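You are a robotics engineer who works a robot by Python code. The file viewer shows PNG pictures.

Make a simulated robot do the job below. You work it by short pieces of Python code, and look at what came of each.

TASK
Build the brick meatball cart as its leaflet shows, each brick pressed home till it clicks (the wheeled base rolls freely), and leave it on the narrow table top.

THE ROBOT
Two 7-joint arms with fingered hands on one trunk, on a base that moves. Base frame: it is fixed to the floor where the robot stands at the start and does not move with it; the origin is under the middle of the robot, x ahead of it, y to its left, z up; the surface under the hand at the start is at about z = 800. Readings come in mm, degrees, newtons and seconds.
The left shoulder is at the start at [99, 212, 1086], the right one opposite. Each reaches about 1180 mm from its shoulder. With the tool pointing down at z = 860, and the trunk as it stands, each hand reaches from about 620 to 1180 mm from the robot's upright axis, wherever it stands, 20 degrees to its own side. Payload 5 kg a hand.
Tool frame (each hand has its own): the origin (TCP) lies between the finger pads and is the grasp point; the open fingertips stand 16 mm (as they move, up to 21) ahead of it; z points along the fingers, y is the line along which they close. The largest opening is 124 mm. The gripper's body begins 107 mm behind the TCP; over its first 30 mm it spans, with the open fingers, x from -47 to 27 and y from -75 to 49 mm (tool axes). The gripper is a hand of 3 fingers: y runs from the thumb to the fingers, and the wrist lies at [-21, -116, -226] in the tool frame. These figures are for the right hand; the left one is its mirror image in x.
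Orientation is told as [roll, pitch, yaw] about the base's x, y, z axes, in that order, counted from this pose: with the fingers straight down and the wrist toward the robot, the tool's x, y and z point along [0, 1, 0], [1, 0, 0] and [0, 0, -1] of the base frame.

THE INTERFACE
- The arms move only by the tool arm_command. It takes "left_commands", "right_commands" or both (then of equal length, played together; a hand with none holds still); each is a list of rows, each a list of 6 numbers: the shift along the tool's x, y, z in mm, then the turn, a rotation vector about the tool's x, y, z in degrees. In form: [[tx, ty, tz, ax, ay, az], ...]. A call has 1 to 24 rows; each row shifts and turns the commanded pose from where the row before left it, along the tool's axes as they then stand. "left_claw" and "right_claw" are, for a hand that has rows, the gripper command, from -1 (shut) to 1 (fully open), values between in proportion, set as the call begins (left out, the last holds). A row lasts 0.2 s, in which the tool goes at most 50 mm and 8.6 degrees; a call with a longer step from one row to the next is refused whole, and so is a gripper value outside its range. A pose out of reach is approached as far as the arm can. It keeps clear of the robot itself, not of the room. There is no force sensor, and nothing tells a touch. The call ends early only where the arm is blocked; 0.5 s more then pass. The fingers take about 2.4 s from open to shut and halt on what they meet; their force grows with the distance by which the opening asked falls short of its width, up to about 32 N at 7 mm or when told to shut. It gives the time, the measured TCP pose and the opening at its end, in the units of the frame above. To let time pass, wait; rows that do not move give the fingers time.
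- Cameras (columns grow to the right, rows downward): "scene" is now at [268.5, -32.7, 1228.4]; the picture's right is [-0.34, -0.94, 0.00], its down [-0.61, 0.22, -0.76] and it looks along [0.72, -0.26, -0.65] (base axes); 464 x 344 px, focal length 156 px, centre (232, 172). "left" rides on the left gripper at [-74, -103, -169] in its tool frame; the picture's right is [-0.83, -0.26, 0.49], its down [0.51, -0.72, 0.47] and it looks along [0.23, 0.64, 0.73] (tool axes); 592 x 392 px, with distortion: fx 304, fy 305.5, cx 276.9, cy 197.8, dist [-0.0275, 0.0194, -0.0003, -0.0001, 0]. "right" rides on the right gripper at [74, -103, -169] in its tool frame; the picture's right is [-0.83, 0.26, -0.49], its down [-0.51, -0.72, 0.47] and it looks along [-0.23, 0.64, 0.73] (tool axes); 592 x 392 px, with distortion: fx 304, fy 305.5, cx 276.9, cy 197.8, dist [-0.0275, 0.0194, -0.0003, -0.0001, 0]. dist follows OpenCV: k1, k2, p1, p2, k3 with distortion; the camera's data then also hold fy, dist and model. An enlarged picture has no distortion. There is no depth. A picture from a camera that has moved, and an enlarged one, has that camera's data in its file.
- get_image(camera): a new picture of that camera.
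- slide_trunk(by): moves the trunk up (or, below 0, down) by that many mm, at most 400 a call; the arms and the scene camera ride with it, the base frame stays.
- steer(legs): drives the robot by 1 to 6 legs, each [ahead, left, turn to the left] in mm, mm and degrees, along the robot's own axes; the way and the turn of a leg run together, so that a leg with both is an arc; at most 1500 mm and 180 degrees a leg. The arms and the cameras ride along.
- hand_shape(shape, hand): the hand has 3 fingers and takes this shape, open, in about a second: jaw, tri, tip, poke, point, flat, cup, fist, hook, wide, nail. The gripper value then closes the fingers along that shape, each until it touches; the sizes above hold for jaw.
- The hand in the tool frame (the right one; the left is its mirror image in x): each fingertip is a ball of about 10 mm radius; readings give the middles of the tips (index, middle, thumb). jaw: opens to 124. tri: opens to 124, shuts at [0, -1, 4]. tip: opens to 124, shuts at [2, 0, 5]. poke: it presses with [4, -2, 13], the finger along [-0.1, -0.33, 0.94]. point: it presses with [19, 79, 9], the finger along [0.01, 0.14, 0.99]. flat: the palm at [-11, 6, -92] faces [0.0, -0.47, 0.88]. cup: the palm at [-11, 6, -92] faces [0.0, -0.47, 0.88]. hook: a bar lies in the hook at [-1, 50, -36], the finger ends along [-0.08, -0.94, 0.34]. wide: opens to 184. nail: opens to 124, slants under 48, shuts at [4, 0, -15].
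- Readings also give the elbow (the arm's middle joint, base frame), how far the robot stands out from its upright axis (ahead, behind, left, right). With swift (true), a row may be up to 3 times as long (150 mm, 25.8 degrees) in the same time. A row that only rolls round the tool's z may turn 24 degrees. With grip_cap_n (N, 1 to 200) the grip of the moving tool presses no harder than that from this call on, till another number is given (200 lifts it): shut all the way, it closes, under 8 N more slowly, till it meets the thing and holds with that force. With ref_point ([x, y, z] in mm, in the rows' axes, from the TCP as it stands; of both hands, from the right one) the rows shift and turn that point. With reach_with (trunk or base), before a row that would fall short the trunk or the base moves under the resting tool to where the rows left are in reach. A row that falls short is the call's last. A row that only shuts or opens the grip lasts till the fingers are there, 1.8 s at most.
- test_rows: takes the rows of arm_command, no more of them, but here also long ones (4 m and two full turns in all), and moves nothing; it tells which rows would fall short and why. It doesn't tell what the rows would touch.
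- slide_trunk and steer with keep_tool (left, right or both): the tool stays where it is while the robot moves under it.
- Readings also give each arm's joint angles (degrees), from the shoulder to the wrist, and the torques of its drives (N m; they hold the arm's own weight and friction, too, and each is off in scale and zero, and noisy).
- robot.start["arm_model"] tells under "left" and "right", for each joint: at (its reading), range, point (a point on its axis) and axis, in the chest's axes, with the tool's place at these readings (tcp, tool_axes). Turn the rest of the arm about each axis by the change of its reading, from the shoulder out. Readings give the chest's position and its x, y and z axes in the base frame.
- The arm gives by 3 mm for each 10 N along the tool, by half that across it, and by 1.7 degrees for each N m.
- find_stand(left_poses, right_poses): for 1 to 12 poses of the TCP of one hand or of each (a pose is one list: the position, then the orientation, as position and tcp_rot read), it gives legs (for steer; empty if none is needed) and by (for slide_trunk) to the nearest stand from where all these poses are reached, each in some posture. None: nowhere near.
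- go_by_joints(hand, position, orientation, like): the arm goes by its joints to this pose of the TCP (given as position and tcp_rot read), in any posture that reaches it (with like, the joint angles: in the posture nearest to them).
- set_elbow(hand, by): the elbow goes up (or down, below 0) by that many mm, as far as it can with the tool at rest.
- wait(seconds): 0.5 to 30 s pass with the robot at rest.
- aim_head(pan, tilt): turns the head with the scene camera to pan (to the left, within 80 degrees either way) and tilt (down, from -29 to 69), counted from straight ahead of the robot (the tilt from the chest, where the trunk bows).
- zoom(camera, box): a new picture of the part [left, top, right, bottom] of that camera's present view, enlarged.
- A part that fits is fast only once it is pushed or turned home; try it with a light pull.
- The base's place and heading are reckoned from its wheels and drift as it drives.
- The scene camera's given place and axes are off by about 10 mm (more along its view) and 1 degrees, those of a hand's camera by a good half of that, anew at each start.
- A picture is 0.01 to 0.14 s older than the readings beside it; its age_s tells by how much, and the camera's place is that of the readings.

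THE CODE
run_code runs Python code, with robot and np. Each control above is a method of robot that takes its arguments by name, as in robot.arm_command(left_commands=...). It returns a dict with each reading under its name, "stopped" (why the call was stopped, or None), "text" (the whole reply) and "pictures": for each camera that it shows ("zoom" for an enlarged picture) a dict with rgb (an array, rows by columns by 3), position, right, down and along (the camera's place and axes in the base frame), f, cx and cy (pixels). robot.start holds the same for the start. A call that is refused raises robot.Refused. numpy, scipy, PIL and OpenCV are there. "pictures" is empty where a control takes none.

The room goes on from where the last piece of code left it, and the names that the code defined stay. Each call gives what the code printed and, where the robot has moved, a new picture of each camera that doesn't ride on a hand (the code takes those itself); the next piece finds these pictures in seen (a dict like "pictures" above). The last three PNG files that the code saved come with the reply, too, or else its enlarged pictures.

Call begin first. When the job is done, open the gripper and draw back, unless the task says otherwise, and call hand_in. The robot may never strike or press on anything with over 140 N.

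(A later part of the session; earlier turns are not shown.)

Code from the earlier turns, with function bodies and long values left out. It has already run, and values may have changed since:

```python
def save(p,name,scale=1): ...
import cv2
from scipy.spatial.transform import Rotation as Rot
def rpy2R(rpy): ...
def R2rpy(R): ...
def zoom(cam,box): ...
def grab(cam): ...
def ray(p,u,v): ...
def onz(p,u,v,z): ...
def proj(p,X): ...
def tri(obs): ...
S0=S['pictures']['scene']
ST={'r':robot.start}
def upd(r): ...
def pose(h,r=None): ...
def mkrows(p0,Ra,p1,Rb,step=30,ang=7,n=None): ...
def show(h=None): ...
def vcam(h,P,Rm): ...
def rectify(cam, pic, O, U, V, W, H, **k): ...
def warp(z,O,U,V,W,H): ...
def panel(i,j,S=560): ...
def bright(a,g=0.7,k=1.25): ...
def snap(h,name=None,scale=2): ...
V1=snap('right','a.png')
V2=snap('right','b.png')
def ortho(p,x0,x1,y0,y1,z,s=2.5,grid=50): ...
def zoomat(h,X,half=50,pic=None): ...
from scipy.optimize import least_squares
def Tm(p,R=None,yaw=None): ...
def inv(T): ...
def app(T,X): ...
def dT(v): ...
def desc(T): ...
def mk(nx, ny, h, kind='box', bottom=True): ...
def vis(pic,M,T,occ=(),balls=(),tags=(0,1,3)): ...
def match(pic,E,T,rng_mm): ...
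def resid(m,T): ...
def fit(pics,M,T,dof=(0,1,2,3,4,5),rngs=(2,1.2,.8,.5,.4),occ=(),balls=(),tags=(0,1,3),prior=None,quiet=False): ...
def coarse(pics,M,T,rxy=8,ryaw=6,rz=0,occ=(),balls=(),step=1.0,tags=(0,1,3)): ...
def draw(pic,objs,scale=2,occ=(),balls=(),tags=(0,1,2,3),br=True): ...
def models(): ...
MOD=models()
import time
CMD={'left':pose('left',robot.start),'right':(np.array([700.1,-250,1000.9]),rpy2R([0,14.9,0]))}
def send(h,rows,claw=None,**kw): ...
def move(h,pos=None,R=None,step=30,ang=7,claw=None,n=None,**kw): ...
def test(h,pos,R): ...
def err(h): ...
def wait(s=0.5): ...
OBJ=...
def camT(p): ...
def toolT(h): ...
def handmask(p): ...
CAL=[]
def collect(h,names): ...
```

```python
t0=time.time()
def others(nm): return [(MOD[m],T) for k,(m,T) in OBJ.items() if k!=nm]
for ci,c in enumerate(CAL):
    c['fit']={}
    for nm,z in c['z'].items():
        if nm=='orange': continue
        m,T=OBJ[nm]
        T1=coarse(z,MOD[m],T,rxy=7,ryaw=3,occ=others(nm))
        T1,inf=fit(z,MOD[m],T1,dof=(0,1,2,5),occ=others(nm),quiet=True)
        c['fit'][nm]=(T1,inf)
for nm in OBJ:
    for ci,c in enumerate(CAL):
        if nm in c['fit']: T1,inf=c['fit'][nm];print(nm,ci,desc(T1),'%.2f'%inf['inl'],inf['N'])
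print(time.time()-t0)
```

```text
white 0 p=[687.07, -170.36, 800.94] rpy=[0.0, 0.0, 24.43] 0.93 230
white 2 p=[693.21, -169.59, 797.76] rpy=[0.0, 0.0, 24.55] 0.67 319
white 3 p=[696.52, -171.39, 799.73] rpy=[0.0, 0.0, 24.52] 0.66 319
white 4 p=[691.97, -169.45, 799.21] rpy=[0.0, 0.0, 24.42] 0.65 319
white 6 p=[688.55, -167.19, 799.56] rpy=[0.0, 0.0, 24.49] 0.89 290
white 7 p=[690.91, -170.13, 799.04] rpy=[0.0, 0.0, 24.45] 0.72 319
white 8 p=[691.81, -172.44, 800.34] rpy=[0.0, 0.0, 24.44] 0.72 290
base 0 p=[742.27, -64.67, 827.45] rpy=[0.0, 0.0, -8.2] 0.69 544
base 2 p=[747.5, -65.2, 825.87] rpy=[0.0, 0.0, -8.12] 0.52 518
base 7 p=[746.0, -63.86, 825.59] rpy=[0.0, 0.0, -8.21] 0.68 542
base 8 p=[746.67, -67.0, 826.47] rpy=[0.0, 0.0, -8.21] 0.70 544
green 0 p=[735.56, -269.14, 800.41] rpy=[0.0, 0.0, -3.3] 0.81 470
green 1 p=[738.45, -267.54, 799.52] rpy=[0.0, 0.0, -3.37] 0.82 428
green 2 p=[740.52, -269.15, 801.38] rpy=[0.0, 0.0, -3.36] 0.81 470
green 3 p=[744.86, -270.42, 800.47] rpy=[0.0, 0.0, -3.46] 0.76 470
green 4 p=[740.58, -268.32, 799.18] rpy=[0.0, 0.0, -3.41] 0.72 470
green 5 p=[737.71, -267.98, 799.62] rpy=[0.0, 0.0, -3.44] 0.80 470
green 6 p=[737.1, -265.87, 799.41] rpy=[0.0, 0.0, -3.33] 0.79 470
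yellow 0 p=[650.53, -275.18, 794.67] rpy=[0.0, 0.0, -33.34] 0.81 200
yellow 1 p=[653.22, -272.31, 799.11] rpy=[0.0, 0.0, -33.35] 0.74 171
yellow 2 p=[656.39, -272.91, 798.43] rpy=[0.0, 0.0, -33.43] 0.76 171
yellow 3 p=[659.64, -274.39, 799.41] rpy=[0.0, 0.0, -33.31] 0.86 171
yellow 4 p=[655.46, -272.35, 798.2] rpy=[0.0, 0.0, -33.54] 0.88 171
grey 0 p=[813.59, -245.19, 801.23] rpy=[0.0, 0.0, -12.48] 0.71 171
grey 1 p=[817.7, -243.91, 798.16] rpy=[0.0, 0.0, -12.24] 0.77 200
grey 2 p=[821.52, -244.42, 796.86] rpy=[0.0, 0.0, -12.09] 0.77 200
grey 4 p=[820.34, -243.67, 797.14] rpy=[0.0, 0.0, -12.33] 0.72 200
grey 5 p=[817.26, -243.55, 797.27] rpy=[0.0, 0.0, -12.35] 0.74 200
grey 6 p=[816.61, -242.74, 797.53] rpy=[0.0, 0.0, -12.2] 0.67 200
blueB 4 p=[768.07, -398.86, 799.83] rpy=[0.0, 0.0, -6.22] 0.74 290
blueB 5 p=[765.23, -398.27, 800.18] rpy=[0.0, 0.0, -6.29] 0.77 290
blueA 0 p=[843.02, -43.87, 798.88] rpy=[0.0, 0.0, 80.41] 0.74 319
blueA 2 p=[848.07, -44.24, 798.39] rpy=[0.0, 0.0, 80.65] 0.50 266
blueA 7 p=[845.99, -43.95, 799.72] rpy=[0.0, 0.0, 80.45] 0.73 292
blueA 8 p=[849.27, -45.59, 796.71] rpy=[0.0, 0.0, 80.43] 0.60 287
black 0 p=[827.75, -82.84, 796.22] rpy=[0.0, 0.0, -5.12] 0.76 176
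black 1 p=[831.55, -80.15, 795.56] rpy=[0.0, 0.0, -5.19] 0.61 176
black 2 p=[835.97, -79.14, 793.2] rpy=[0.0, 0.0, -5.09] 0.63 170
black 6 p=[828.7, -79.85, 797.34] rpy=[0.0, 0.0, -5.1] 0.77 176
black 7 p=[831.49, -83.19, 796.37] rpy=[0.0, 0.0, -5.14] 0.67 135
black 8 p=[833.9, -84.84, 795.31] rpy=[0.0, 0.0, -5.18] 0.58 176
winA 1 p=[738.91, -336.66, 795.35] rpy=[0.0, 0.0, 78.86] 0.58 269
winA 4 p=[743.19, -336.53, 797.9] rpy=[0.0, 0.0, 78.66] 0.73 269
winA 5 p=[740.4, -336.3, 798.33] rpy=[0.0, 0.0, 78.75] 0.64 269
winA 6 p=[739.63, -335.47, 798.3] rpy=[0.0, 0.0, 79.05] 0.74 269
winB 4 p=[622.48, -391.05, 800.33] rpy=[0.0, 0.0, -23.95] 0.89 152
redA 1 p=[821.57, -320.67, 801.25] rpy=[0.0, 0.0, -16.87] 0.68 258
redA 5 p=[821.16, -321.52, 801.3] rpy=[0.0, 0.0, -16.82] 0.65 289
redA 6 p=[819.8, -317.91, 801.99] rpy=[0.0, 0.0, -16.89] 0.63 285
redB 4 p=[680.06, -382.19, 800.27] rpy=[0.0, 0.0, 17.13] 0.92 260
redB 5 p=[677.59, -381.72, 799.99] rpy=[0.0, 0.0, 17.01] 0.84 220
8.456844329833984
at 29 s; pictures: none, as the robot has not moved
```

```python
def recam(p,T):
    q=dict(p);q['position']=T[:3,3].copy();q['right']=T[:3,0].copy();q['down']=T[:3,1].copy();q['along']=T[:3,2].copy();return q
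def dims(M,m):
    X=m['X'];tag=m['tag'];D=np.zeros((len(X),3,4))
    s=M['studs'];k=np.linalg.norm(X[:,None,:2]-s[None,:,:2],axis=2).argmin(1)
    D[tag==1,2,0]=1;r=X[:,:2]-s[k,:2];r/=np.linalg.norm(r,axis=1)[:,None];D[tag==1,:2,1]=r[tag==1]
    a,b=M['box'][1][:2];e=tag!=1
    D[e,0,2]=-(np.sign(X[:,0])*(abs(X[:,0])>a-.01))[e];D[e,1,2]=-(np.sign(X[:,1])*(abs(X[:,1])>b-.01))[e]
    D[:,2,3]=np.minimum(X[:,2],M['h'])/19.2
    return D
def BA(recs,names,sig_p=1.0,sig_r=0.1,use='cam'):
    hs=sorted(set(c['h'] for c in recs));nv=len(recs);no=len(names)
    def unpack(x):
        return x[:6*len(hs)].reshape(-1,6),x[6*len(hs):6*len(hs)+7],x[6*len(hs)+7:6*len(hs)+7+3*no].reshape(-1,3),x[6*len(hs)+7+3*no:].reshape(-1,6)
    items=[]
    for ci,c in enumerate(recs):
        for nm,(T1,inf) in c['fit'].items():
            if nm in names:
                m=inf['ms'][0];items.append((ci,nm,m,dims(MOD[OBJ[nm][0]],m)))
    def poses(x):
        mount,g,ob,dv=unpack(x);To={}
        for i,nm in enumerate(names):
            T=OBJ[nm][1];T=T@Tm([0,0,0],yaw=ob[i,2]);T[:2,3]+=ob[i,:2];T[2,3]+=g[4]+(g[5] if nm=='base' else 0);To[nm]=T
        Tc=[]
        for ci,c in enumerate(recs):
            Tt=c['T'] if use=='tool' else camT(c['full'])@inv(NOM[c['h']])
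            Tc.append(Tt@dT(dv[ci])@NOM[c['h']]@dT(mount[hs.index(c['h'])]))
        return To,Tc,g,dv
    def f(x):
        To,Tc,g,dv=poses(x);r=[]
        for ci,nm,m,D in items:
            p=recam(m['pic'],Tc[ci]);p['f']=p['f']*(1+g[6]/100)
            e=((proj(p,app(To[nm],m['X']+D@g[:4]))-m['uv'])*m['n']).sum(1)/m['sc']/0.1
            r.append(np.sign(e)*np.sqrt(np.log1p(e*e))*.5)
        return np.concatenate(r+[(dv/np.array([sig_p]*3+[sig_r]*3)).ravel(),x[:6*len(hs)]/5,g[6:7]/.3])
    x0=np.zeros(6*len(hs)+7+3*no+6*nv)
    def f0(x):
        To,Tc,g,dv=poses(x);r=[]
        for ci,nm,m,D in items:
            r.append(((proj(recam(m['pic'],Tc[ci]),app(To[nm],m['X'][::4]))-m['uv'][::4])*m['n'][::4]).sum(1)/m['sc'])
        return np.concatenate(r+[(dv/np.array([sig_p]*3+[sig_r]*3)).ravel(),x[:6*len(hs)]/5,g*.1])
    s=least_squares(f0,x0,max_nfev=8);s=least_squares(f,s.x,max_nfev=15)
    mount,g,ob,dv=unpack(s.x);To,Tc,_,_=poses(s.x)
    print('mount',hs,mount,'dHS dRI dGAP dH z0 zb f%',g,'cost',s.cost);print(dv,dv.std(0))
    return To,Tc,dict(zip(hs,mount)),g
def nomT(r,d,a,p):
    u,s,vt=np.linalg.svd(np.stack([r,d,a],1));return Tm(p,u@vt)
Cs=[inv(c['T'])@camT(c['full']) for c in CAL]
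Rn=Rot.from_matrix([C[:3,:3] for C in Cs]).mean().as_matrix()
NOM={'right':Tm([74,-103.5,-169],Rn)}
Mx=np.diag([-1,1,1]);NOM['left']=Tm([-74,-103.5,-169],Mx@Rn@Mx)
print(NOM)
t0=time.time()
names=[n for n in OBJ if n not in('orange',)]
To,Tc,mount,g=BA(CAL,names);print(time.time()-t0)
for ci,c in enumerate(CAL):
    Tt=Tc[ci]@inv(NOM['right']@dT(mount['right']));print(ci,'true-reading',Tt[:3,3]-c['T'][:3,3],np.degrees(Rot.from_matrix(Tt[:3,:3]@c['T'][:3,:3].T).as_rotvec()))
for k,T in To.items(): print(k,desc(T))
```

```text
{'right': array([[  -0.83,   -0.51,   -0.23,   74.  ],
       [   0.26,   -0.72,    0.64, -103.5 ],
       [  -0.49,    0.47,    0.73, -169.  ],
       [   0.  ,    0.  ,    0.  ,    1.  ]]), 'left': array([[  -0.83,    0.51,    0.23,  -74.  ],
       [  -0.26,   -0.72,    0.64, -103.5 ],
       [   0.49,    0.47,    0.73, -169.  ],
       [   0.  ,    0.  ,    0.  ,    1.  ]])}
mount ['right'] [[-0.01 -5.12 -0.9   0.13  0.08  0.22]] dHS dRI dGAP dH z0 zb f% [ 0.64 -0.05  0.18 -0.13  3.41  0.7   0.1 ] cost 893.986930446568
[[ 0.86  1.38 -0.24 -0.04 -0.05  0.02]
 [-0.39 -0.11  0.29  0.09 -0.02  0.02]
 [-1.   -0.56 -0.29 -0.03  0.11 -0.01]
 [ 0.32  0.77  0.54 -0.09 -0.01 -0.12]
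 [-0.53 -0.92 -0.23  0.01 -0.05 -0.01]
 [ 0.37 -0.76  0.01  0.02  0.03  0.01]
 [-0.19  0.33  0.48  0.02 -0.05  0.08]
 [-0.26 -0.56 -0.11  0.05  0.03  0.01]
 [ 0.94  0.55 -0.57 -0.02 -0.    0.01]] [0.61 0.74 0.36 0.05 0.05 0.05]
20.32044243812561
0 true-reading [0.32 0.52 0.91] [-0.13 -0.05  0.02]
1 true-reading [-0.51  0.   -0.71] [0.06 0.02 0.03]
2 true-reading [-0.41 -0.49 -0.01] [0.02 0.01 0.03]
3 true-reading [ 0.92 -1.69  0.24] [ 0.04 -0.07 -0.05]
4 true-reading [-0.71 -1.43  0.8 ] [ 0.02 -0.05  0.04]
5 true-reading [ 0.16 -1.35  0.67] [ 0.15 -0.05 -0.08]
6 true-reading [ 0.55 -0.08 -0.06] [-0.01  0.06  0.03]
7 true-reading [ 0.21  0.07 -0.73] [ 0.05  0.03 -0.01]
8 true-reading [ 0.58 -1.68 -0.91] [-0.08  0.08  0.01]
white p=[693.55, -166.67, 804.41] rpy=[0.0, 0.0, 24.29]
base p=[748.95, -61.3, 830.11] rpy=[0.0, 0.0, -8.34]
green p=[741.56, -264.92, 804.41] rpy=[0.0, 0.0, -3.56]
yellow p=[656.78, -269.27, 804.41] rpy=[0.0, 0.0, -33.55]
grey p=[819.6, -241.64, 804.41] rpy=[0.0, 0.0, -12.42]
blueB p=[768.52, -394.65, 804.41] rpy=[0.0, 0.0, -6.45]
blueA p=[848.59, -41.59, 804.41] rpy=[0.0, 0.0, 80.32]
black p=[831.96, -80.81, 804.41] rpy=[0.0, 0.0, -5.29]
winA p=[743.35, -333.14, 804.41] rpy=[0.0, 0.0, 78.65]
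winB p=[623.9, -386.61, 804.41] rpy=[0.0, 0.0, -24.03]
redA p=[825.13, -318.31, 804.41] rpy=[0.0, 0.0, -17.13]
redB p=[681.32, -377.88, 804.41] rpy=[0.0, 0.0, 16.93]
at 29 s; pictures: none, as the robot has not moved
```

```python
HS=4.0;GAP=0.25;RI=2.95;MOD=models()
for k,T in To.items(): OBJ[k]=(OBJ[k][0],T)
OBJ['orange']=('rnd',Tm([686,-19,804.4]))
MNT={'right':NOM['right']@dT(mount['right']),'left':NOM['left'].copy()}
move('right',[700,-420,980],[0,25,30]);collect('right',OBJ)
move('right',[700,-430,980],[-25,0,20]);collect('right',OBJ)
move('right',[680,-480,1020],[0,0,20])
for P,rpy in (([700,-60,950],[0,0,0]),([700,-60,950],[0,0,-45]),([700,-80,950],[0,20,-70]),([700,-100,960],[0,25,-10]),([700,-60,960],[25,0,-20])): print(test('left',P,rpy))
print(tri([(S0,167,196),(V2,31,127),(CAL[2]['full'],155,78)]))
save(CAL[2]['full'],'a.png',2);save(CAL[3]['full'],'b.png',2)
```

```text
right p=[698.7, -421.4, 980.5] rpy=[-155.0, 0.0, 120.4] [-1.3 -1.4  0.5 -0.   0.   0.4] ['white', 'green', 'yellow', 'grey', 'blueB', 'winA', 'winB', 'redA', 'redB']
right p=[699.1, -429.2, 981.0] rpy=[180.0, 25.0, 110.2] [-0.9  0.8  1.  -0.   0.   0.2] ['green', 'grey', 'blueB', 'winA', 'winB', 'redA', 'redB']
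ok
ok
ok
ok
ok
(array([770.98,  69.56, 721.23]), [8.93, 11.29, 4.67])
at 35 s; pictures: scene, a.png, b.png
```

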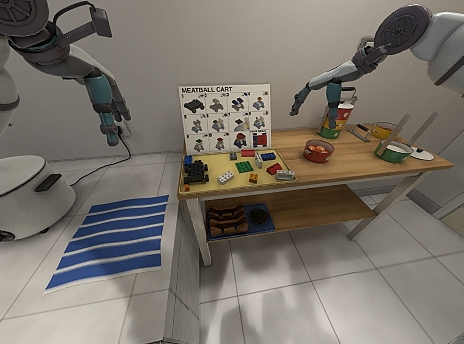

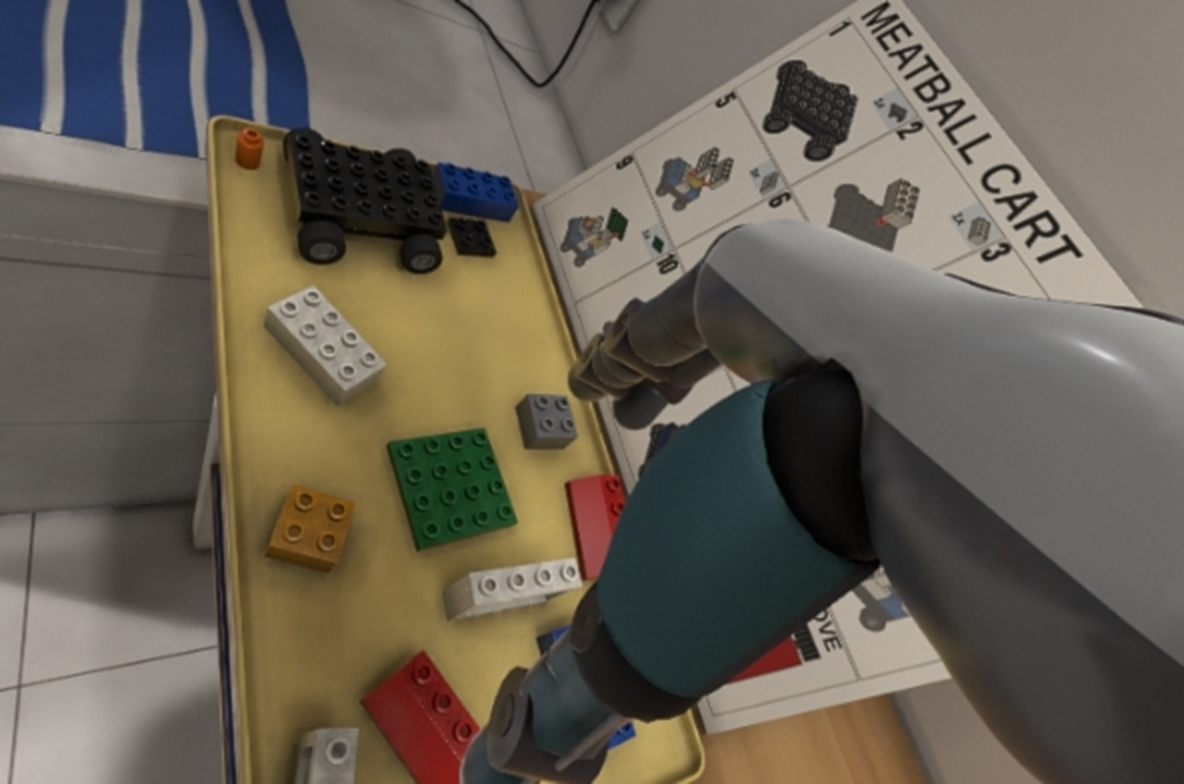

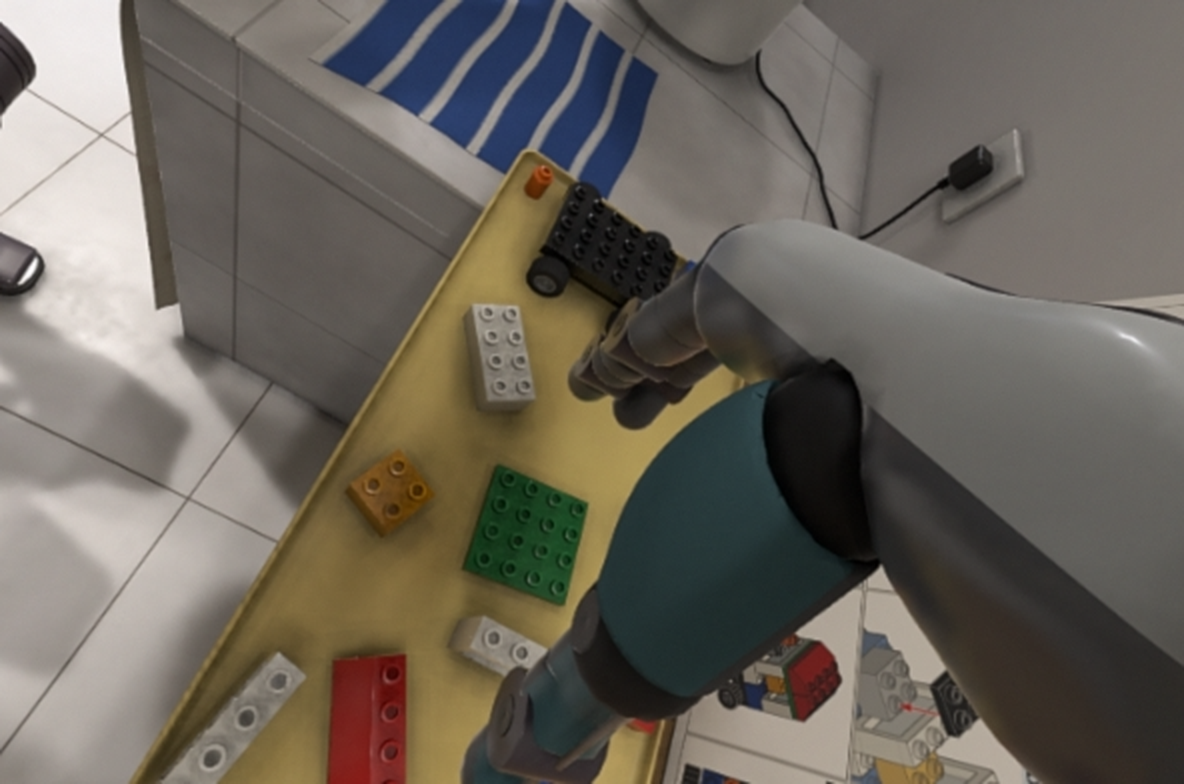

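```python
n0=len(CAL)
for P,rpy in (([700,-60,950],[0,0,0]),([700,-60,950],[0,0,-45]),([700,-80,950],[0,20,-70]),([700,-100,960],[0,25,-10]),([700,-60,960],[25,0,-20]),([700,-20,950],[-20,0,-30]),([700,30,950],[0,10,0])):
    t=test('left',P,rpy)
    if t!='ok': print(t);continue
    move('left',P,rpy);collect('left',OBJ);show('left')
ims=[draw(c['full'],[(MOD[m],T) for m,T in OBJ.values()],1,tags=(0,)) for c in CAL[n0:]]
ims=(ims+ims)[:6]
save(np.vstack([np.hstack(ims[i:i+2]) for i in (0,2,4)]),'a.png')
```

```text
left p=[700.3, -61.6, 949.4] rpy=[180.0, 0.0, 90.0] [ 0.3 -1.6 -0.6  0.   0.   0. ] ['white', 'base', 'green', 'grey', 'blueA', 'black', 'redA']
left [700.3, -61.6, 949.4] [0.0, 0.0, 0.0] open 123.6 J [121.7, 25.5, -73.8, 115.3, 54.6, -101.3, 80.7] T [40.48, -2.02, 20.66, 0.87, -1.27, 0.37, 0.34] elb [544.2, 385.6, 1062.1]
left p=[699.2, -59.5, 950.4] rpy=[179.8, -0.1, 45.0] [-0.8   0.5   0.4  -0.07 -0.21  0.  ] ['white', 'green', 'yellow', 'grey', 'blueB', 'winA', 'winB', 'redA', 'redB', 'orange']
left [699.2, -59.5, 950.4] [0.1, -0.2, -45.0] open 123.6 J [118.8, 32.9, -69.7, 113.0, 70.2, -76.2, 33.4] T [40.41, -2.09, 21.06, 1.04, -0.62, 1.08, 0.33] elb [517.0, 439.7, 1043.3]
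left p=[699.6, -80.4, 950.5] rpy=[-160.0, 0.0, 20.1] [-0.4 -0.4  0.5  0.   0.   0.1] ['white', 'yellow', 'blueB', 'winA', 'orange']
left [699.6, -80.4, 950.5] [0.0, 20.0, -69.9] open 123.6 J [123.7, 21.3, -72.6, 95.8, 88.1, -89.5, 3.8] T [44.1, -2.09, 21.27, 1.49, 0.05, 0.73, 0.25] elb [558.4, 353.1, 1073.7]
left p=[698.6, -100.8, 960.0] rpy=[-155.1, 0.09, 79.94] [-1.4  -0.8   0.   -0.11 -0.08 -0.06] ['white', 'green', 'yellow', 'grey', 'winA', 'redA']
left [698.6, -100.8, 960.0] [-0.1, 24.9, -10.1] open 123.6 J [128.0, 18.8, -77.1, 95.3, 81.9, -98.3, 65.0] T [44.26, -2.16, 21.29, 0.26, -0.45, 0.39, 0.21] elb [561.6, 330.5, 1109.9]
left p=[700.3, -59.6, 960.4] rpy=[180.0, -25.0, 70.0] [ 0.3  0.4  0.4  0.  -0.   0. ] ['white', 'base', 'green', 'grey', 'blueA', 'black', 'orange']
left [700.3, -59.6, 960.4] [25.0, 0.0, -20.0] open 123.6 J [135.3, 21.1, -88.5, 113.8, 56.8, -99.1, 60.5] T [40.1, -1.84, 20.93, -2.26, -1.42, 0.01, 0.35] elb [550.8, 350.9, 1163.1]
left p=[701.0, -20.8, 950.9] rpy=[-180.0, 20.1, 60.0] [ 1.   -0.8   0.9  -0.09  0.05 -0.  ] ['white', 'green', 'yellow', 'grey', 'blueB', 'winA', 'winB', 'redA', 'redB']
left [701.0, -20.8, 950.9] [-20.1, 0.0, -30.0] open 123.6 J [117.5, 42.9, -71.2, 114.1, 78.2, -64.5, 48.1] T [39.2, -1.33, 21.46, 1.21, -0.37, 1.33, 0.26] elb [471.4, 513.0, 1044.5]
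left p=[700.6, 29.8, 950.7] rpy=[-170.2, 0.2, 90.03] [ 0.6  -0.2   0.7  -0.2  -0.2   0.03] ['white', 'base', 'grey', 'blueA', 'black', 'orange']
left [700.6, 29.8, 950.7] [-0.2, 9.8, 0.0] open 123.6 J [129.1, 36.9, -79.7, 114.4, 70.7, -93.5, 75.2] T [39.69, -2.84, 20.99, -0.83, -0.99, 0.44, 0.25] elb [500.9, 467.7, 1112.2]
at 53 s; pictures: scene, a.png
```

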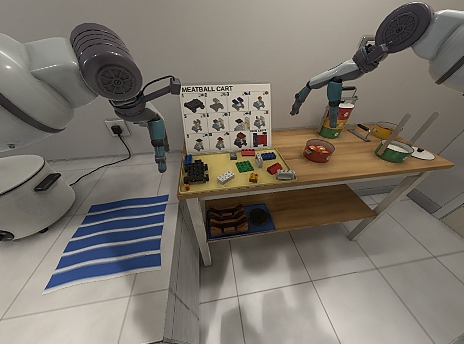

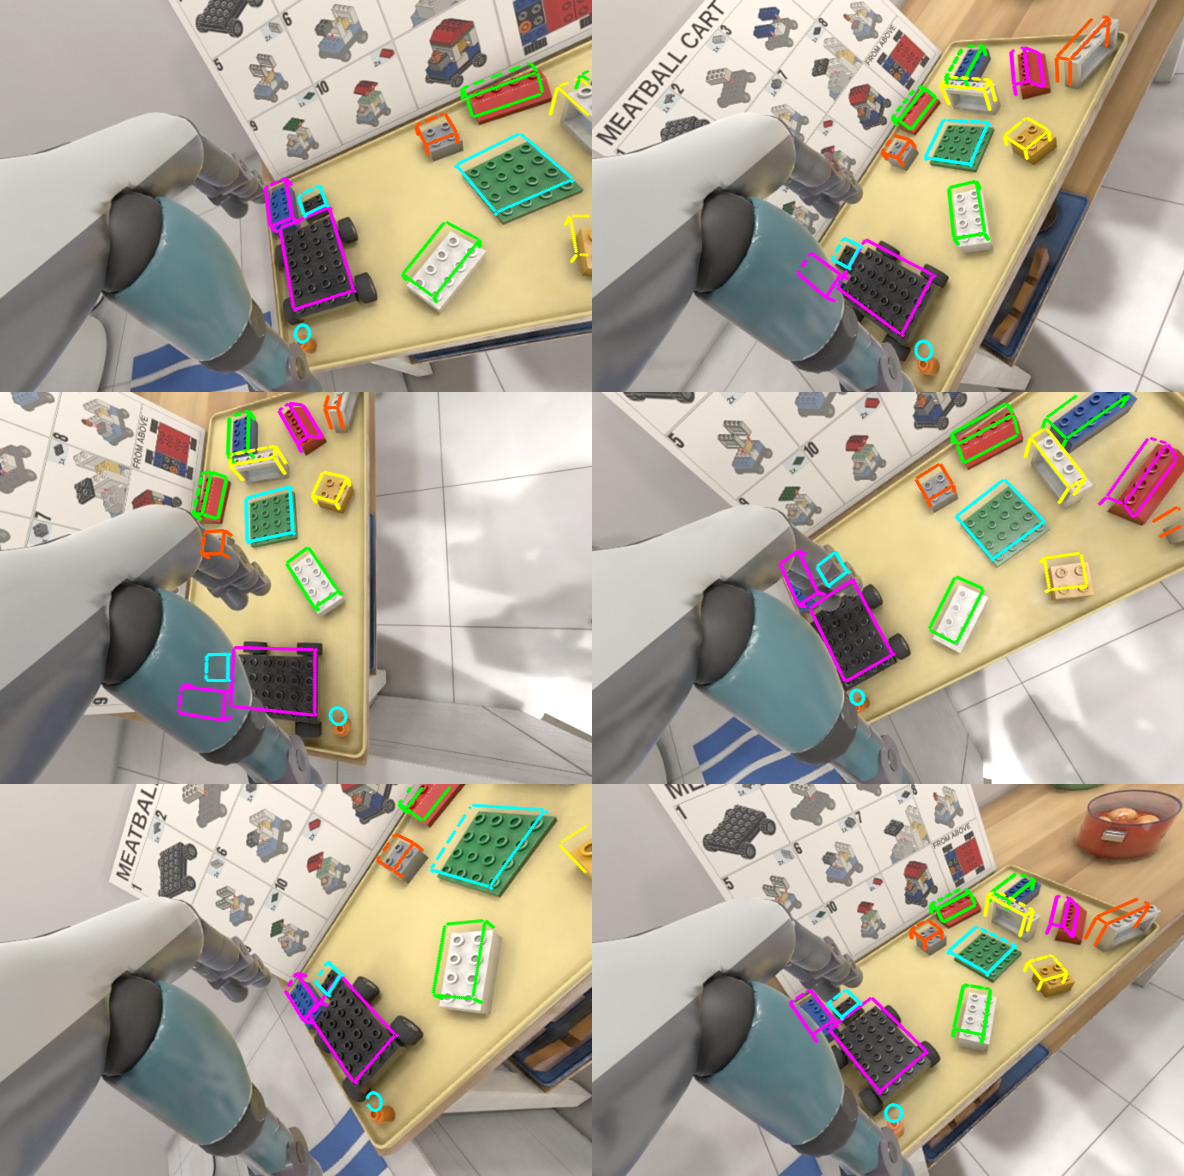

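```python
t0=time.time()
MNT['left']=NOM['left']@dT(np.array([-2,-8,0,0,0,0.]))
def fixed(p,h,Tt=None):
    if Tt is None: Tt=camT(p)@inv(NOM[h])
    return recam(p,Tt@MNT[h])
def refit(recs,co=True):
  for ci,c in enumerate(recs):
    c['fit']={}
    for nm,z in c['z'].items():
        if nm=='orange': continue
        m,T=OBJ[nm]; z=fixed(z,c['h']) if 'Tc' not in c else recam(z,c['Tc'])
        T1=coarse(z,MOD[m],T,rxy=6,ryaw=0,occ=others(nm)) if co else T
        T1,inf=fit(z,MOD[m],T1,dof=(0,1,2,5),occ=others(nm),quiet=True,rngs=(2,1.2,.8,.5,.4) if co else (.6,.4))
        if inf['inl']>0.55 and inf['N']>80: c['fit'][nm]=(T1,inf)
        if co: print(c['h'],ci,nm,T1[:3,3]-T[:3,3],'%.2f'%inf['inl'],inf['N'])
refit(CAL[9:]);print(time.time()-t0)
```

```text
right 0 white [0.36 1.43 0.56] 0.94 319
right 0 green [ 0.59  1.76 -0.11] 0.92 470
right 0 yellow [0.64 1.53 0.27] 0.97 171
right 0 grey [ 0.87  2.1  -0.67] 0.95 200
right 0 blueB [ 0.81  1.74 -0.56] 0.93 290
right 0 winA [ 0.75  1.72 -0.4 ] 0.75 269
right 0 winB [0.86 1.67 0.7 ] 0.99 152
right 0 redA [ 0.99  1.98 -0.83] 0.76 285
right 0 redB [ 0.91  1.69 -0.9 ] 0.81 216
right 1 green [-0.72 -0.33  1.51] 0.99 450
right 1 grey [ 0.12 -0.04  0.76] 0.96 193
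right 1 blueB [-0.25 -0.44  0.83] 0.98 277
right 1 winA [-0.81 -0.28  1.57] 0.95 221
right 1 winB [-0.56 -0.34  1.  ] 1.00 210
right 1 redA [-0.36 -0.32  1.22] 0.79 248
right 1 redB [-1.02 -0.29  1.61] 0.73 285
left 2 white [-3.96 -0.67  4.3 ] 0.85 298
left 2 base [-2.56 -0.57  2.02] 0.84 528
left 2 green [-4.02  0.08  2.96] 0.51 448
left 2 grey [-3.99 -1.98  2.96] 0.92 194
left 2 blueA [-2.6  -1.67  1.26] 0.91 281
left 2 black [-2.3  -1.52  0.7 ] 0.93 151
left 2 redA [-4.92 -1.94  4.33] 0.66 269
left 3 white [-4.6   1.23  4.17] 0.96 303
left 3 green [-5.11  0.47  3.14] 0.84 460
left 3 yellow [-5.38  1.05  4.67] 0.87 199
left 3 grey [-4.84  0.33  2.34] 0.88 191
left 3 blueB [-6.08  0.29  3.28] 0.72 241
left 3 winA [-4.89 -0.33  2.81] 0.71 250
left 3 winB [-6.68  5.74  9.21] 0.68 264
left 3 redA [-5.76  0.42  2.65] 0.69 263
left 3 redB [-7.3   3.85  7.23] 0.56 239
left 4 white [-2.99 -0.19  3.14] 0.95 267
left 4 yellow [-3.5  -0.42  2.7 ] 0.94 200
left 4 blueB [-3.33 -2.24 -0.68] 0.83 265
left 4 winA [-3.5  -0.61  1.66] 0.79 259
left 5 white [-2.59 -0.94  4.18] 1.00 224
left 5 green [-2.84 -1.11  4.48] 0.78 465
left 5 yellow [-2.81 -2.    1.95] 0.85 171
left 5 grey [-2.67 -0.95  3.33] 0.96 171
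left 5 winA [-2.59 -0.19  6.32] 0.74 269
left 5 redA [-2.7  -1.07  3.76] 0.74 285
left 6 white [-5.05 -0.88  3.21] 0.73 283
left 6 base [-3.83 -0.29  0.81] 0.65 514
left 6 green [-5.42 -0.89  3.48] 0.78 442
left 6 grey [-5.46 -1.02  2.14] 0.86 161
left 6 blueA [-3.06 -0.27 -1.44] 0.80 245
left 6 black [-3.49 -0.66 -0.89] 0.85 124
left 7 white [-5.28  0.99  3.34] 0.99 246
left 7 green [-6.12 -0.36  2.24] 0.82 454
left 7 yellow [-6.31 -0.41  2.14] 0.85 196
left 7 grey [-5.24 -1.76  0.53] 0.93 188
left 7 blueB [-7.54 -1.04  2.61] 0.73 230
left 7 winA [-6.55 -1.04  2.15] 0.75 247
left 7 winB [-7.77  3.05  6.14] 0.73 264
left 7 redA [-6.72 -1.1   1.95] 0.63 265
left 7 redB [-7.63  0.36  3.77] 0.56 239
left 8 white [-4.8  -0.85  6.23] 0.97 254
left 8 base [-3.81 -1.02  3.55] 0.71 528
left 8 grey [-5.81 -1.09  6.44] 0.80 195
left 8 blueA [-3.7  -1.86  2.44] 0.93 241
left 8 black [-3.64 -2.02  2.36] 0.90 155
7.206085920333862
at 53 s; pictures: none, as the robot has not moved
```

```python
t0=time.time()
def avgT(A,B,w=.5):
    D=inv(A)@B;return A@Tm(D[:3,3]*w,Rot.from_rotvec(Rot.from_matrix(D[:3,:3]).as_rotvec()*w).as_matrix())
for c in CAL:
    if 'Traw' not in c: c['Traw']=c['T'];c['T']=avgT(c['T'],camT(c['full'])@inv(NOM[c['h']]))
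for ci in range(9): CAL[ci]['Tc']=Tc[ci]
refit(CAL[:9],co=False)
for c in CAL:
    for nm,(T1,inf) in c['fit'].items():
        m=inf['ms'][0]
        for k in ('X','uv','n','tag'): m[k]=m[k][::2]
To,Tc,mount,g=BA(CAL,names,sig_p=.5,sig_r=.05,use='tool');print(time.time()-t0)
for k,T in To.items(): print(k,desc(T))
```

```text
mount ['left', 'right'] [[ 2.92 -6.61  3.73  0.2  -0.95 -0.09]
 [-0.7  -4.82 -0.79  0.11  0.09  0.21]] dHS dRI dGAP dH z0 zb f% [ 0.11 -0.01  0.04 -0.09 -0.08 -0.22 -0.04] cost 928.5118117769127
[[ 0.67  0.82 -0.47 -0.04 -0.06  0.  ]
 [-0.01 -0.48  0.36  0.   -0.   -0.01]
 [-0.02 -0.03 -0.31 -0.01  0.05 -0.02]
 [-0.1   0.76  0.05 -0.03 -0.01 -0.04]
 [-0.15 -0.71 -0.47  0.01 -0.03 -0.03]
 [-0.27 -0.4  -0.5  -0.01  0.07  0.03]
 [-0.36  0.17  0.19 -0.   -0.02  0.01]
 [ 0.08 -0.34  0.04  0.01 -0.01  0.01]
 [-0.04  0.3  -0.01  0.03 -0.02  0.  ]
 [ 0.06 -0.76  0.34 -0.   -0.01  0.07]
 [ 0.17  0.69  0.75  0.04  0.03 -0.03]
 [ 0.15 -0.06  0.1  -0.01 -0.02 -0.02]
 [-0.29  0.75  0.52  0.03  0.03 -0.  ]
 [ 0.17 -0.45  0.18 -0.07  0.01  0.02]
 [ 0.03  0.43 -0.14 -0.02 -0.02  0.01]
 [-0.27 -0.14 -0.47  0.04 -0.01  0.01]
 [ 0.16 -0.39 -0.22  0.01 -0.   -0.01]
 [-0.   -0.08  0.02  0.03  0.02 -0.01]] [0.23 0.5  0.35 0.03 0.03 0.02]
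55.1603422164917
white p=[692.83, -166.25, 804.33] rpy=[0.0, 0.0, 24.3]
base p=[748.3, -60.82, 829.81] rpy=[0.0, 0.0, -8.34]
green p=[740.85, -264.44, 804.33] rpy=[0.0, 0.0, -3.55]
yellow p=[656.1, -268.78, 804.33] rpy=[0.0, 0.0, -33.55]
grey p=[818.86, -241.15, 804.33] rpy=[0.0, 0.0, -12.41]
blueB p=[767.82, -394.14, 804.33] rpy=[0.0, 0.0, -6.38]
blueA p=[847.84, -41.16, 804.33] rpy=[0.0, 0.0, 80.31]
black p=[831.22, -80.38, 804.33] rpy=[0.0, 0.0, -5.29]
winA p=[742.67, -332.64, 804.33] rpy=[0.0, 0.0, 78.65]
winB p=[623.32, -386.11, 804.33] rpy=[0.0, 0.0, -24.02]
redA p=[824.43, -317.8, 804.33] rpy=[0.0, 0.0, -17.07]
redB p=[680.61, -377.35, 804.33] rpy=[0.0, 0.0, 17.0]
at 53 s; pictures: none, as the robot has not moved
```

```python
HS=4.1;GAP=0.3;RI=2.95;MOD=models();Z0=804.3
for k,T in To.items(): OBJ[k]=(OBJ[k][0],T)
for h in mount: MNT[h]=NOM[h]@dT(mount[h])
def tool(h,p=None):
    p=p or grab(h);return avgT(toolT(h),camT(p)@inv(NOM[h]))
def shot(h,X=None,half=50,Tt=None):
    full=grab(h)
    if Tt is None: Tt=tool(h,full)
    full=fixed(full,h,Tt);full['Tt']=Tt
    if X is None: return full
    z=fixed(zoomat(h,X,half,full),h,Tt);z['Tt']=Tt;return z
def claw(h,v,n=1,**kw): return send(h,[[0,0,0,0,0,0]]*n,claw=v,**kw)
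def shape(h,s): return upd(robot.hand_shape(shape=s,hand=h))
def tips(h): return np.array(ST['r'][h+'_fingertips'])
move('left',[700,-30,900],[-20,-10,-50]);move('right',[720,-280,930],[0,0,0]);wait(.5)
ims=[]
for s in ('jaw','tip','nail','tri'):
    shape('right',s);row=[]
    for v in (0.3,0.0,-0.5,-0.75):
        claw('right',v);wait(.5);print(s,v,ST['r']['right_opening'],tips('right').tolist())
        if v==-0.5:
            ims.append(bright(shot('left',[720,-280,965],110)['rgb'])[:392]);ims.append(bright(shot('right',[720,-280,930],100)['rgb'])[:392])
save(np.vstack([np.hstack(ims[i:i+2]) for i in (0,2)]),'a.png');save(np.vstack([np.hstack(ims[i:i+2]) for i in (4,6)]),'b.png')
```

```text
jaw 0.3 80.5 [[8.7, 49.2, 5.1], [-15.1, 49.3, 5.1], [0.2, -50.6, 4.1]]
jaw 0.0 61.9 [[7.9, 39.6, 5.6], [-14.9, 41.2, 5.2], [0.1, -41.7, 3.8]]
jaw -0.5 30.5 [[8.1, 25.1, 5.1], [-14.3, 25.3, 4.6], [0.1, -26.7, 3.7]]
jaw -0.75 14.6 [[8.2, 17.4, 5.4], [-14.8, 16.1, 5.1], [0.0, -19.2, 3.5]]
tip 0.3 79.6 [[-0.3, 49.1, 5.4], [-13.4, -3.5, -56.6], [1.1, -51.5, 4.3]]
tip 0.0 62.5 [[0.2, 40.5, 4.7], [-13.6, -4.4, -56.8], [0.2, -42.1, 5.1]]
tip -0.5 28.2 [[1.1, 24.6, 4.7], [-12.3, -4.3, -55.8], [0.0, -26.4, 4.3]]
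tip -0.75 15.6 [[3.3, 16.4, 4.9], [-12.7, -4.6, -57.6], [0.4, -18.9, 3.0]]
nail 0.3 83.6 [[-0.3, 50.2, 5.1], [-12.7, -4.6, -57.6], [-0.1, -52.0, 4.1]]
nail 0.0 61.9 [[0.4, 40.8, -3.2], [-13.1, -4.2, -56.6], [1.4, -40.8, -5.5]]
nail -0.5 31.2 [[3.6, 25.6, -15.1], [-13.1, -4.2, -56.6], [3.7, -26.4, -16.2]]
nail -0.75 16.1 [[5.4, 18.3, -15.4], [-12.6, -3.8, -56.2], [3.0, -19.1, -15.8]]
tri 0.3 80.3 [[13.3, 50.7, 5.6], [-12.0, 48.9, 4.7], [0.2, -51.6, 4.0]]
tri 0.0 61.8 [[11.5, 40.9, 5.0], [-11.7, 40.9, 4.9], [0.3, -42.2, 3.4]]
tri -0.5 29.6 [[13.0, 25.0, 5.1], [-11.8, 25.1, 5.4], [-0.2, -25.8, 4.5]]
tri -0.75 14.1 [[11.5, 17.4, 4.5], [-13.3, 17.6, 5.2], [0.0, -18.0, 4.2]]
at 94 s; pictures: scene, a.png, b.png
```

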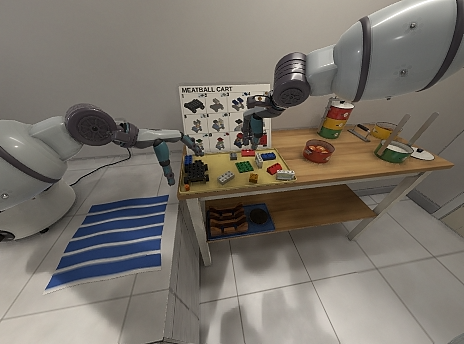

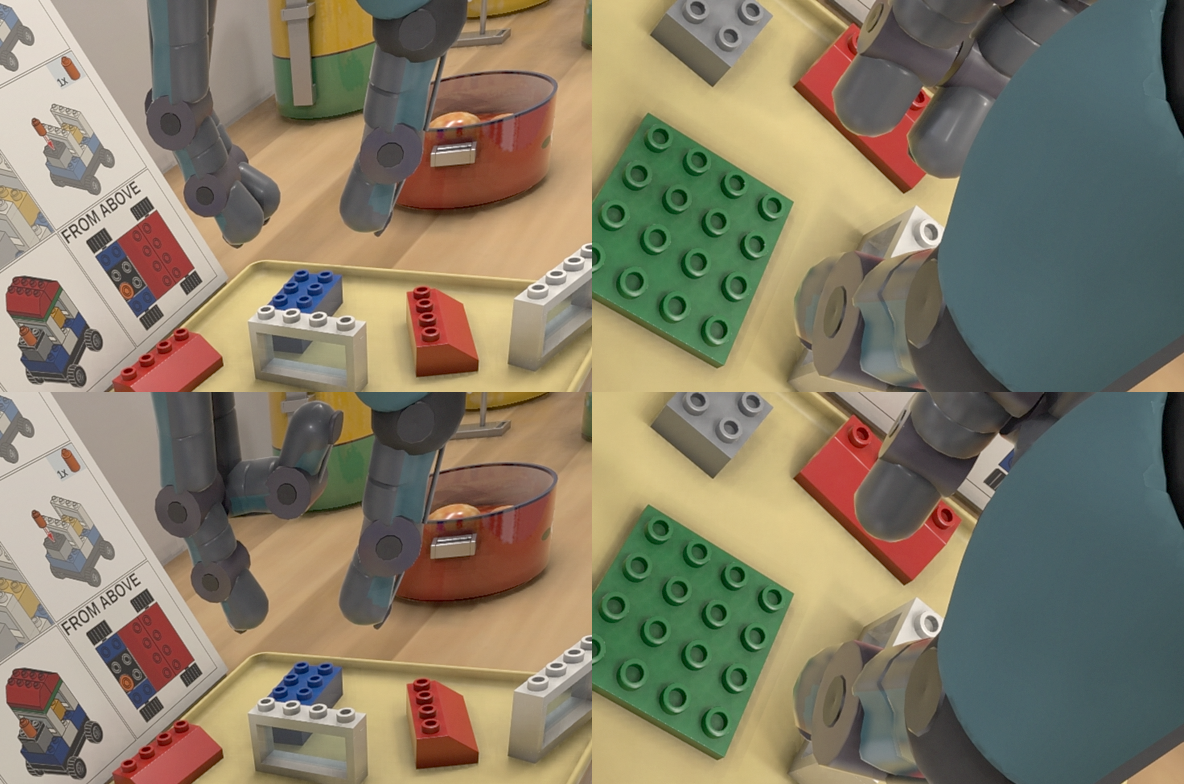

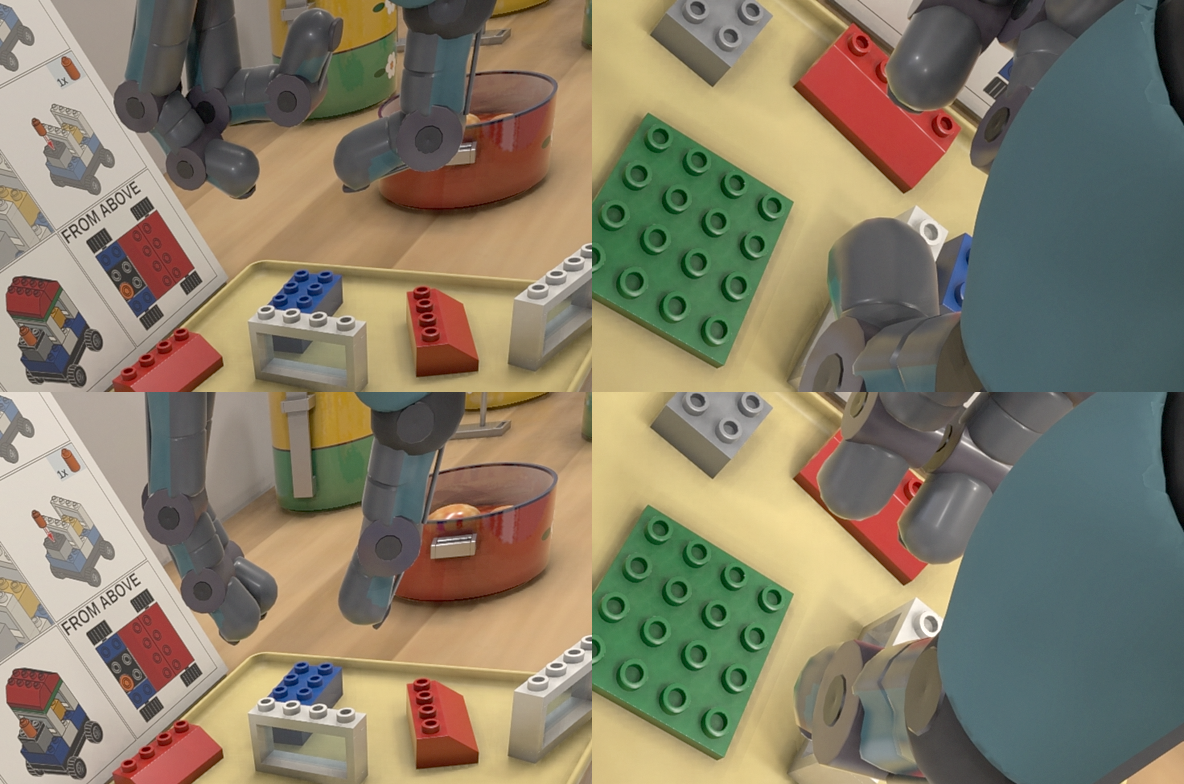

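```python
for ci,c in enumerate(CAL): c['Tc']=Tc[ci]
ims=[ortho(recam(CAL[i]['full'],Tc[i]),640,920,-130,30,816,2.4,20) for i in (0,7,17)]
save(np.hstack(ims),'a.png')
z=recam(CAL[2]['z']['base'],Tc[2]);save(draw(z,[(MOD['base'],OBJ['base'][1])]),'b.png')
z=recam(CAL[11]['z']['base'],Tc[11]);save(draw(z,[(MOD['base'],OBJ['base'][1])]),'c.png')
```

```text
at 94 s; pictures: a.png, b.png, c.png
```

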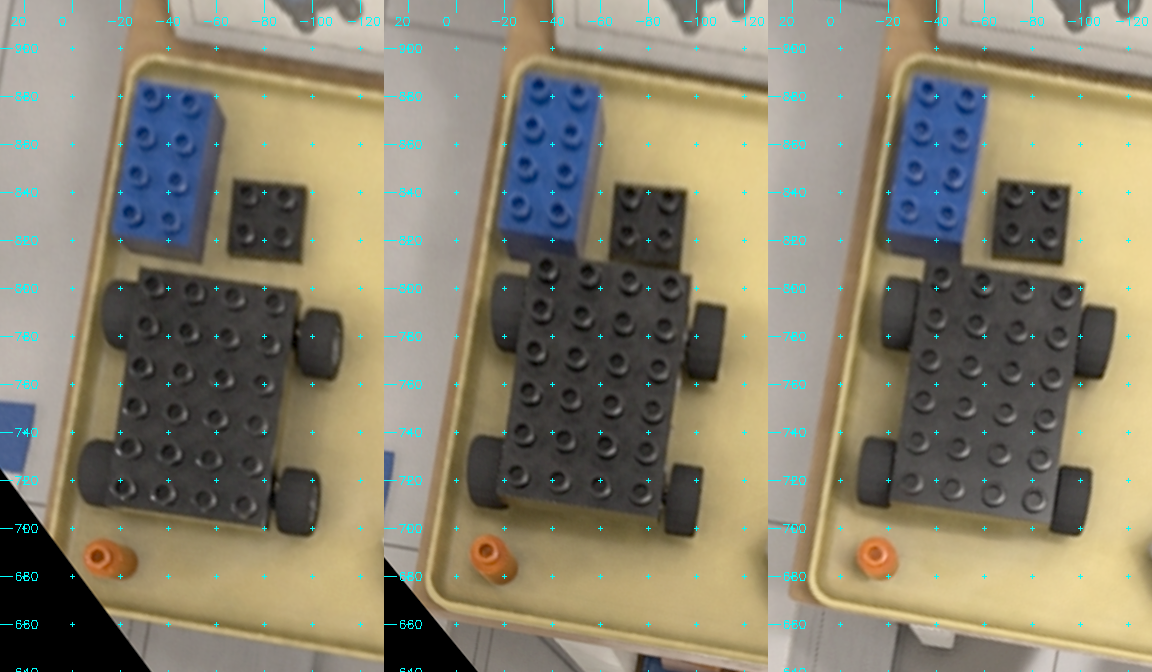

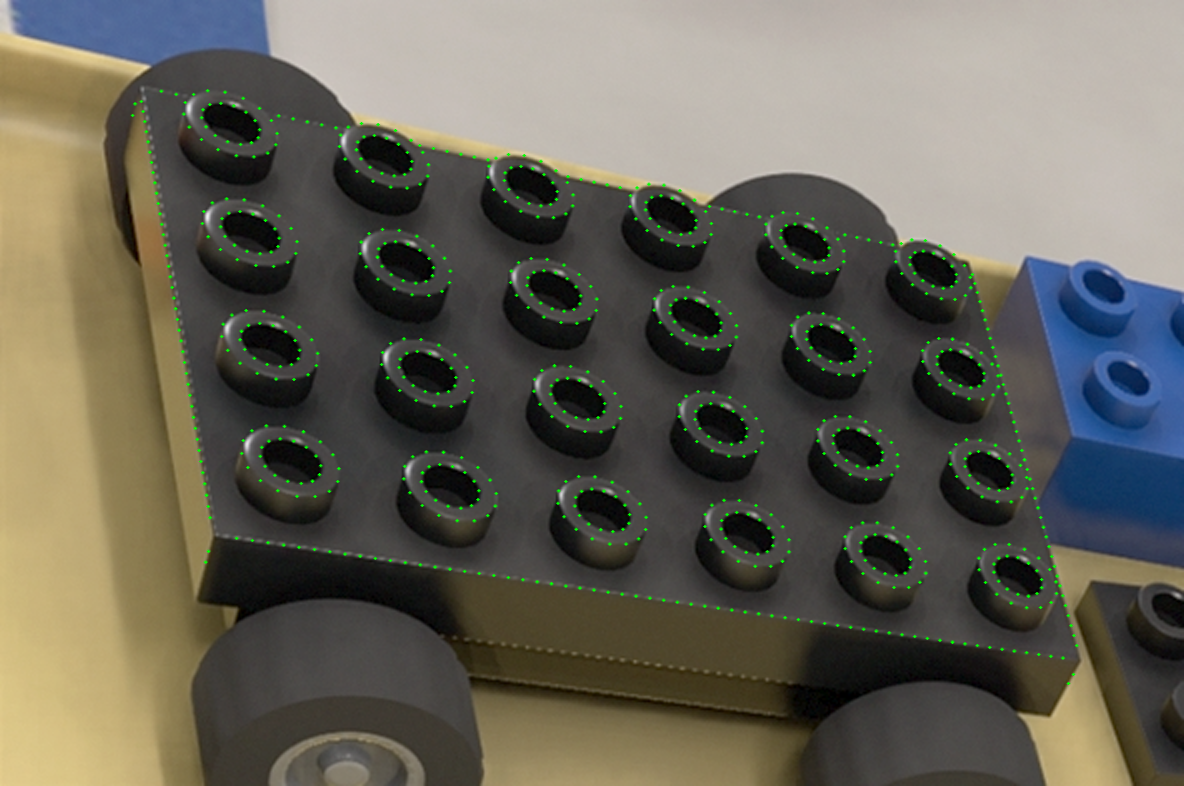

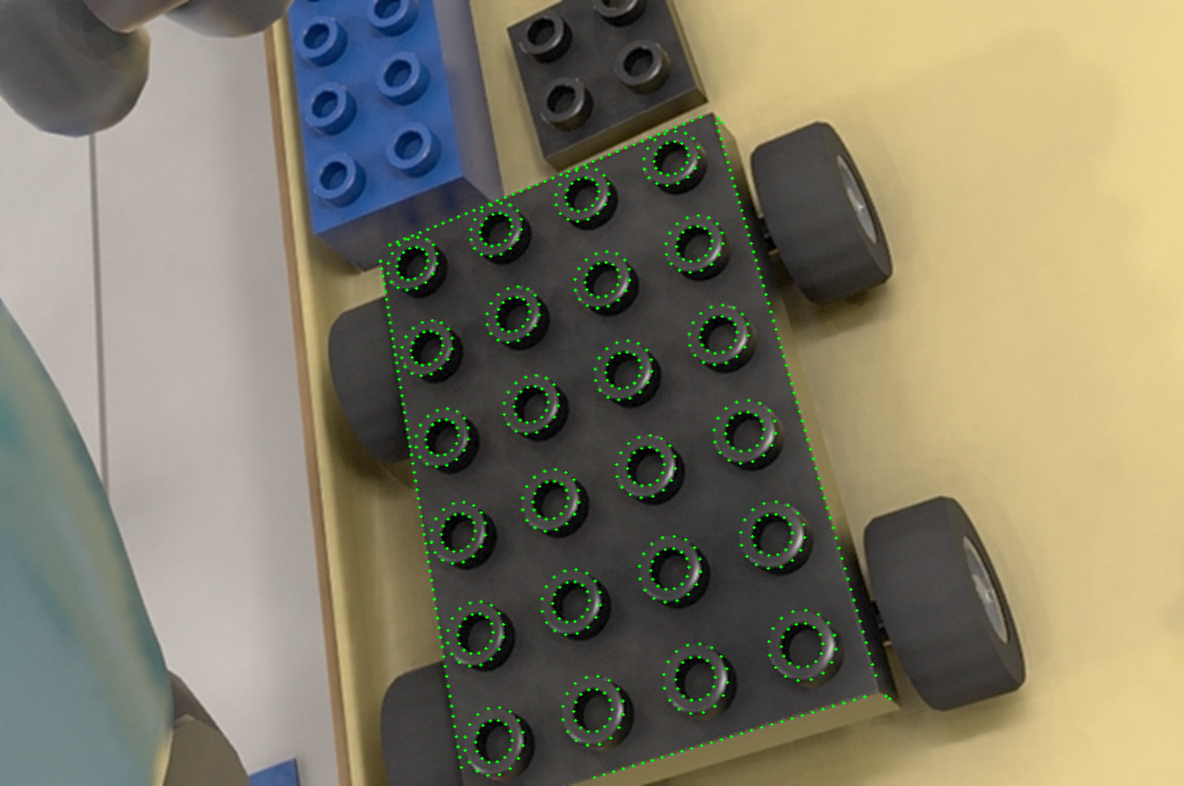

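```python
MOD['base']=mk(6,4,9.6,bottom=False);T=OBJ['base'][1].copy();T[2,3]-=3.2;OBJ['base']=('base',T)
def cv_(o): return float(np.clip(o/62.-1,-1,1))
def balls(h,Tt=None,r=11.5):
    Tt=toolT(h) if Tt is None else Tt;out=[]
    for i,t in enumerate(tips(h)):
        s=np.sign(t[1])
        for k,rr in ((0,r),(8,r),(16,r+1),(24,r+3),(34,r+3),(46,r+3),(60,r+5)):
            out.append((app(Tt,t+np.array([0,s*min(k,34)*.35,-k])),rr))
    return out
def handmask(p,h):
    # thumb base and palm, fixed in the full picture
    poly=np.array([[592,140],[400,105],[345,115],[345,190],[310,235],[295,290],[280,330],[300,392],[592,392]],float)
    if h=='left': poly[:,0]=2*276.9-poly[:,0];poly[poly[:,0]<0,0]=-40
    base=dict(p);base.update(f=304.,fy=305.5,cx=276.9,cy=197.8,dist=np.array([-0.0275,0.0194,-0.0003,-0.0001,0]))
    X=np.array([o+100*d for o,d in (ray(base,u,v) for u,v in poly)])
    m=np.zeros(p['rgb'].shape[:2],np.uint8);cv2.fillPoly(m,[proj(p,X).round().astype(np.int32)],1);p['mask']=m>0;return p
def look(h,X,half=60,Tt=None): return handmask(shot(h,X,half,Tt),h)
def locate(h,nm,half=70,co=4,dof=(0,1,2,5),name=None,ryaw=3):
    m,T=OBJ[nm];M=MOD[m];z=look(h,app(T,[0,0,M['h']*.7]),half);b=balls('left')+balls('right')
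    if co: T=coarse(z,M,T,rxy=co,ryaw=ryaw,occ=others(nm),balls=b)
    T,inf=fit(z,M,T,dof=dof,occ=others(nm),balls=b)
    if name: save(draw(z,[(M,T)],occ=others(nm),balls=b),name)
    return T,z
move('left',[640,150,960],[0,0,-30])
shape('right','tip')
Tb=OBJ['base'][1]
print(test('right',[748,-61,900],[0,0,81.7]),test('right',[748,-61,836],[0,0,81.7]))
move('right',[748.3,-60.8,930],[0,0,81.7],claw=cv_(82));move('right',[748.3,-60.8,875]);wait(.7);show('right');print(err('right'),tips('right'))
T,z=locate('right','base',110,name='a.png');print(desc(inv(z['Tt'])@T))
```

```text
ok ok
right [747.8, -58.9, 876.5] [-0.1, 0.1, 81.8] open 80.8 J [-35.0, 138.9, 65.9, 98.7, 126.2, -45.9, -40.6] T [37.64, 3.79, 19.02, -2.75, 0.71, 0.73, 0.17] elb [468.9, -499.9, 1193.6]
[-0.5   1.9   1.5  -0.11 -0.08  0.1 ] [[ -0.1  51.3   4.9]
 [-13.5  -3.3 -55.9]
 [  0.6 -51.3   2.4]]
fit p=[748.25, -60.51, 827.2] rpy=[0.0, 0.0, -8.38] N 402 inl 0.93 med 0.056
p=[-0.68, -1.37, 49.38] rpy=[-179.92, -0.04, -179.78]
at 102 s; pictures: scene, a.png
```

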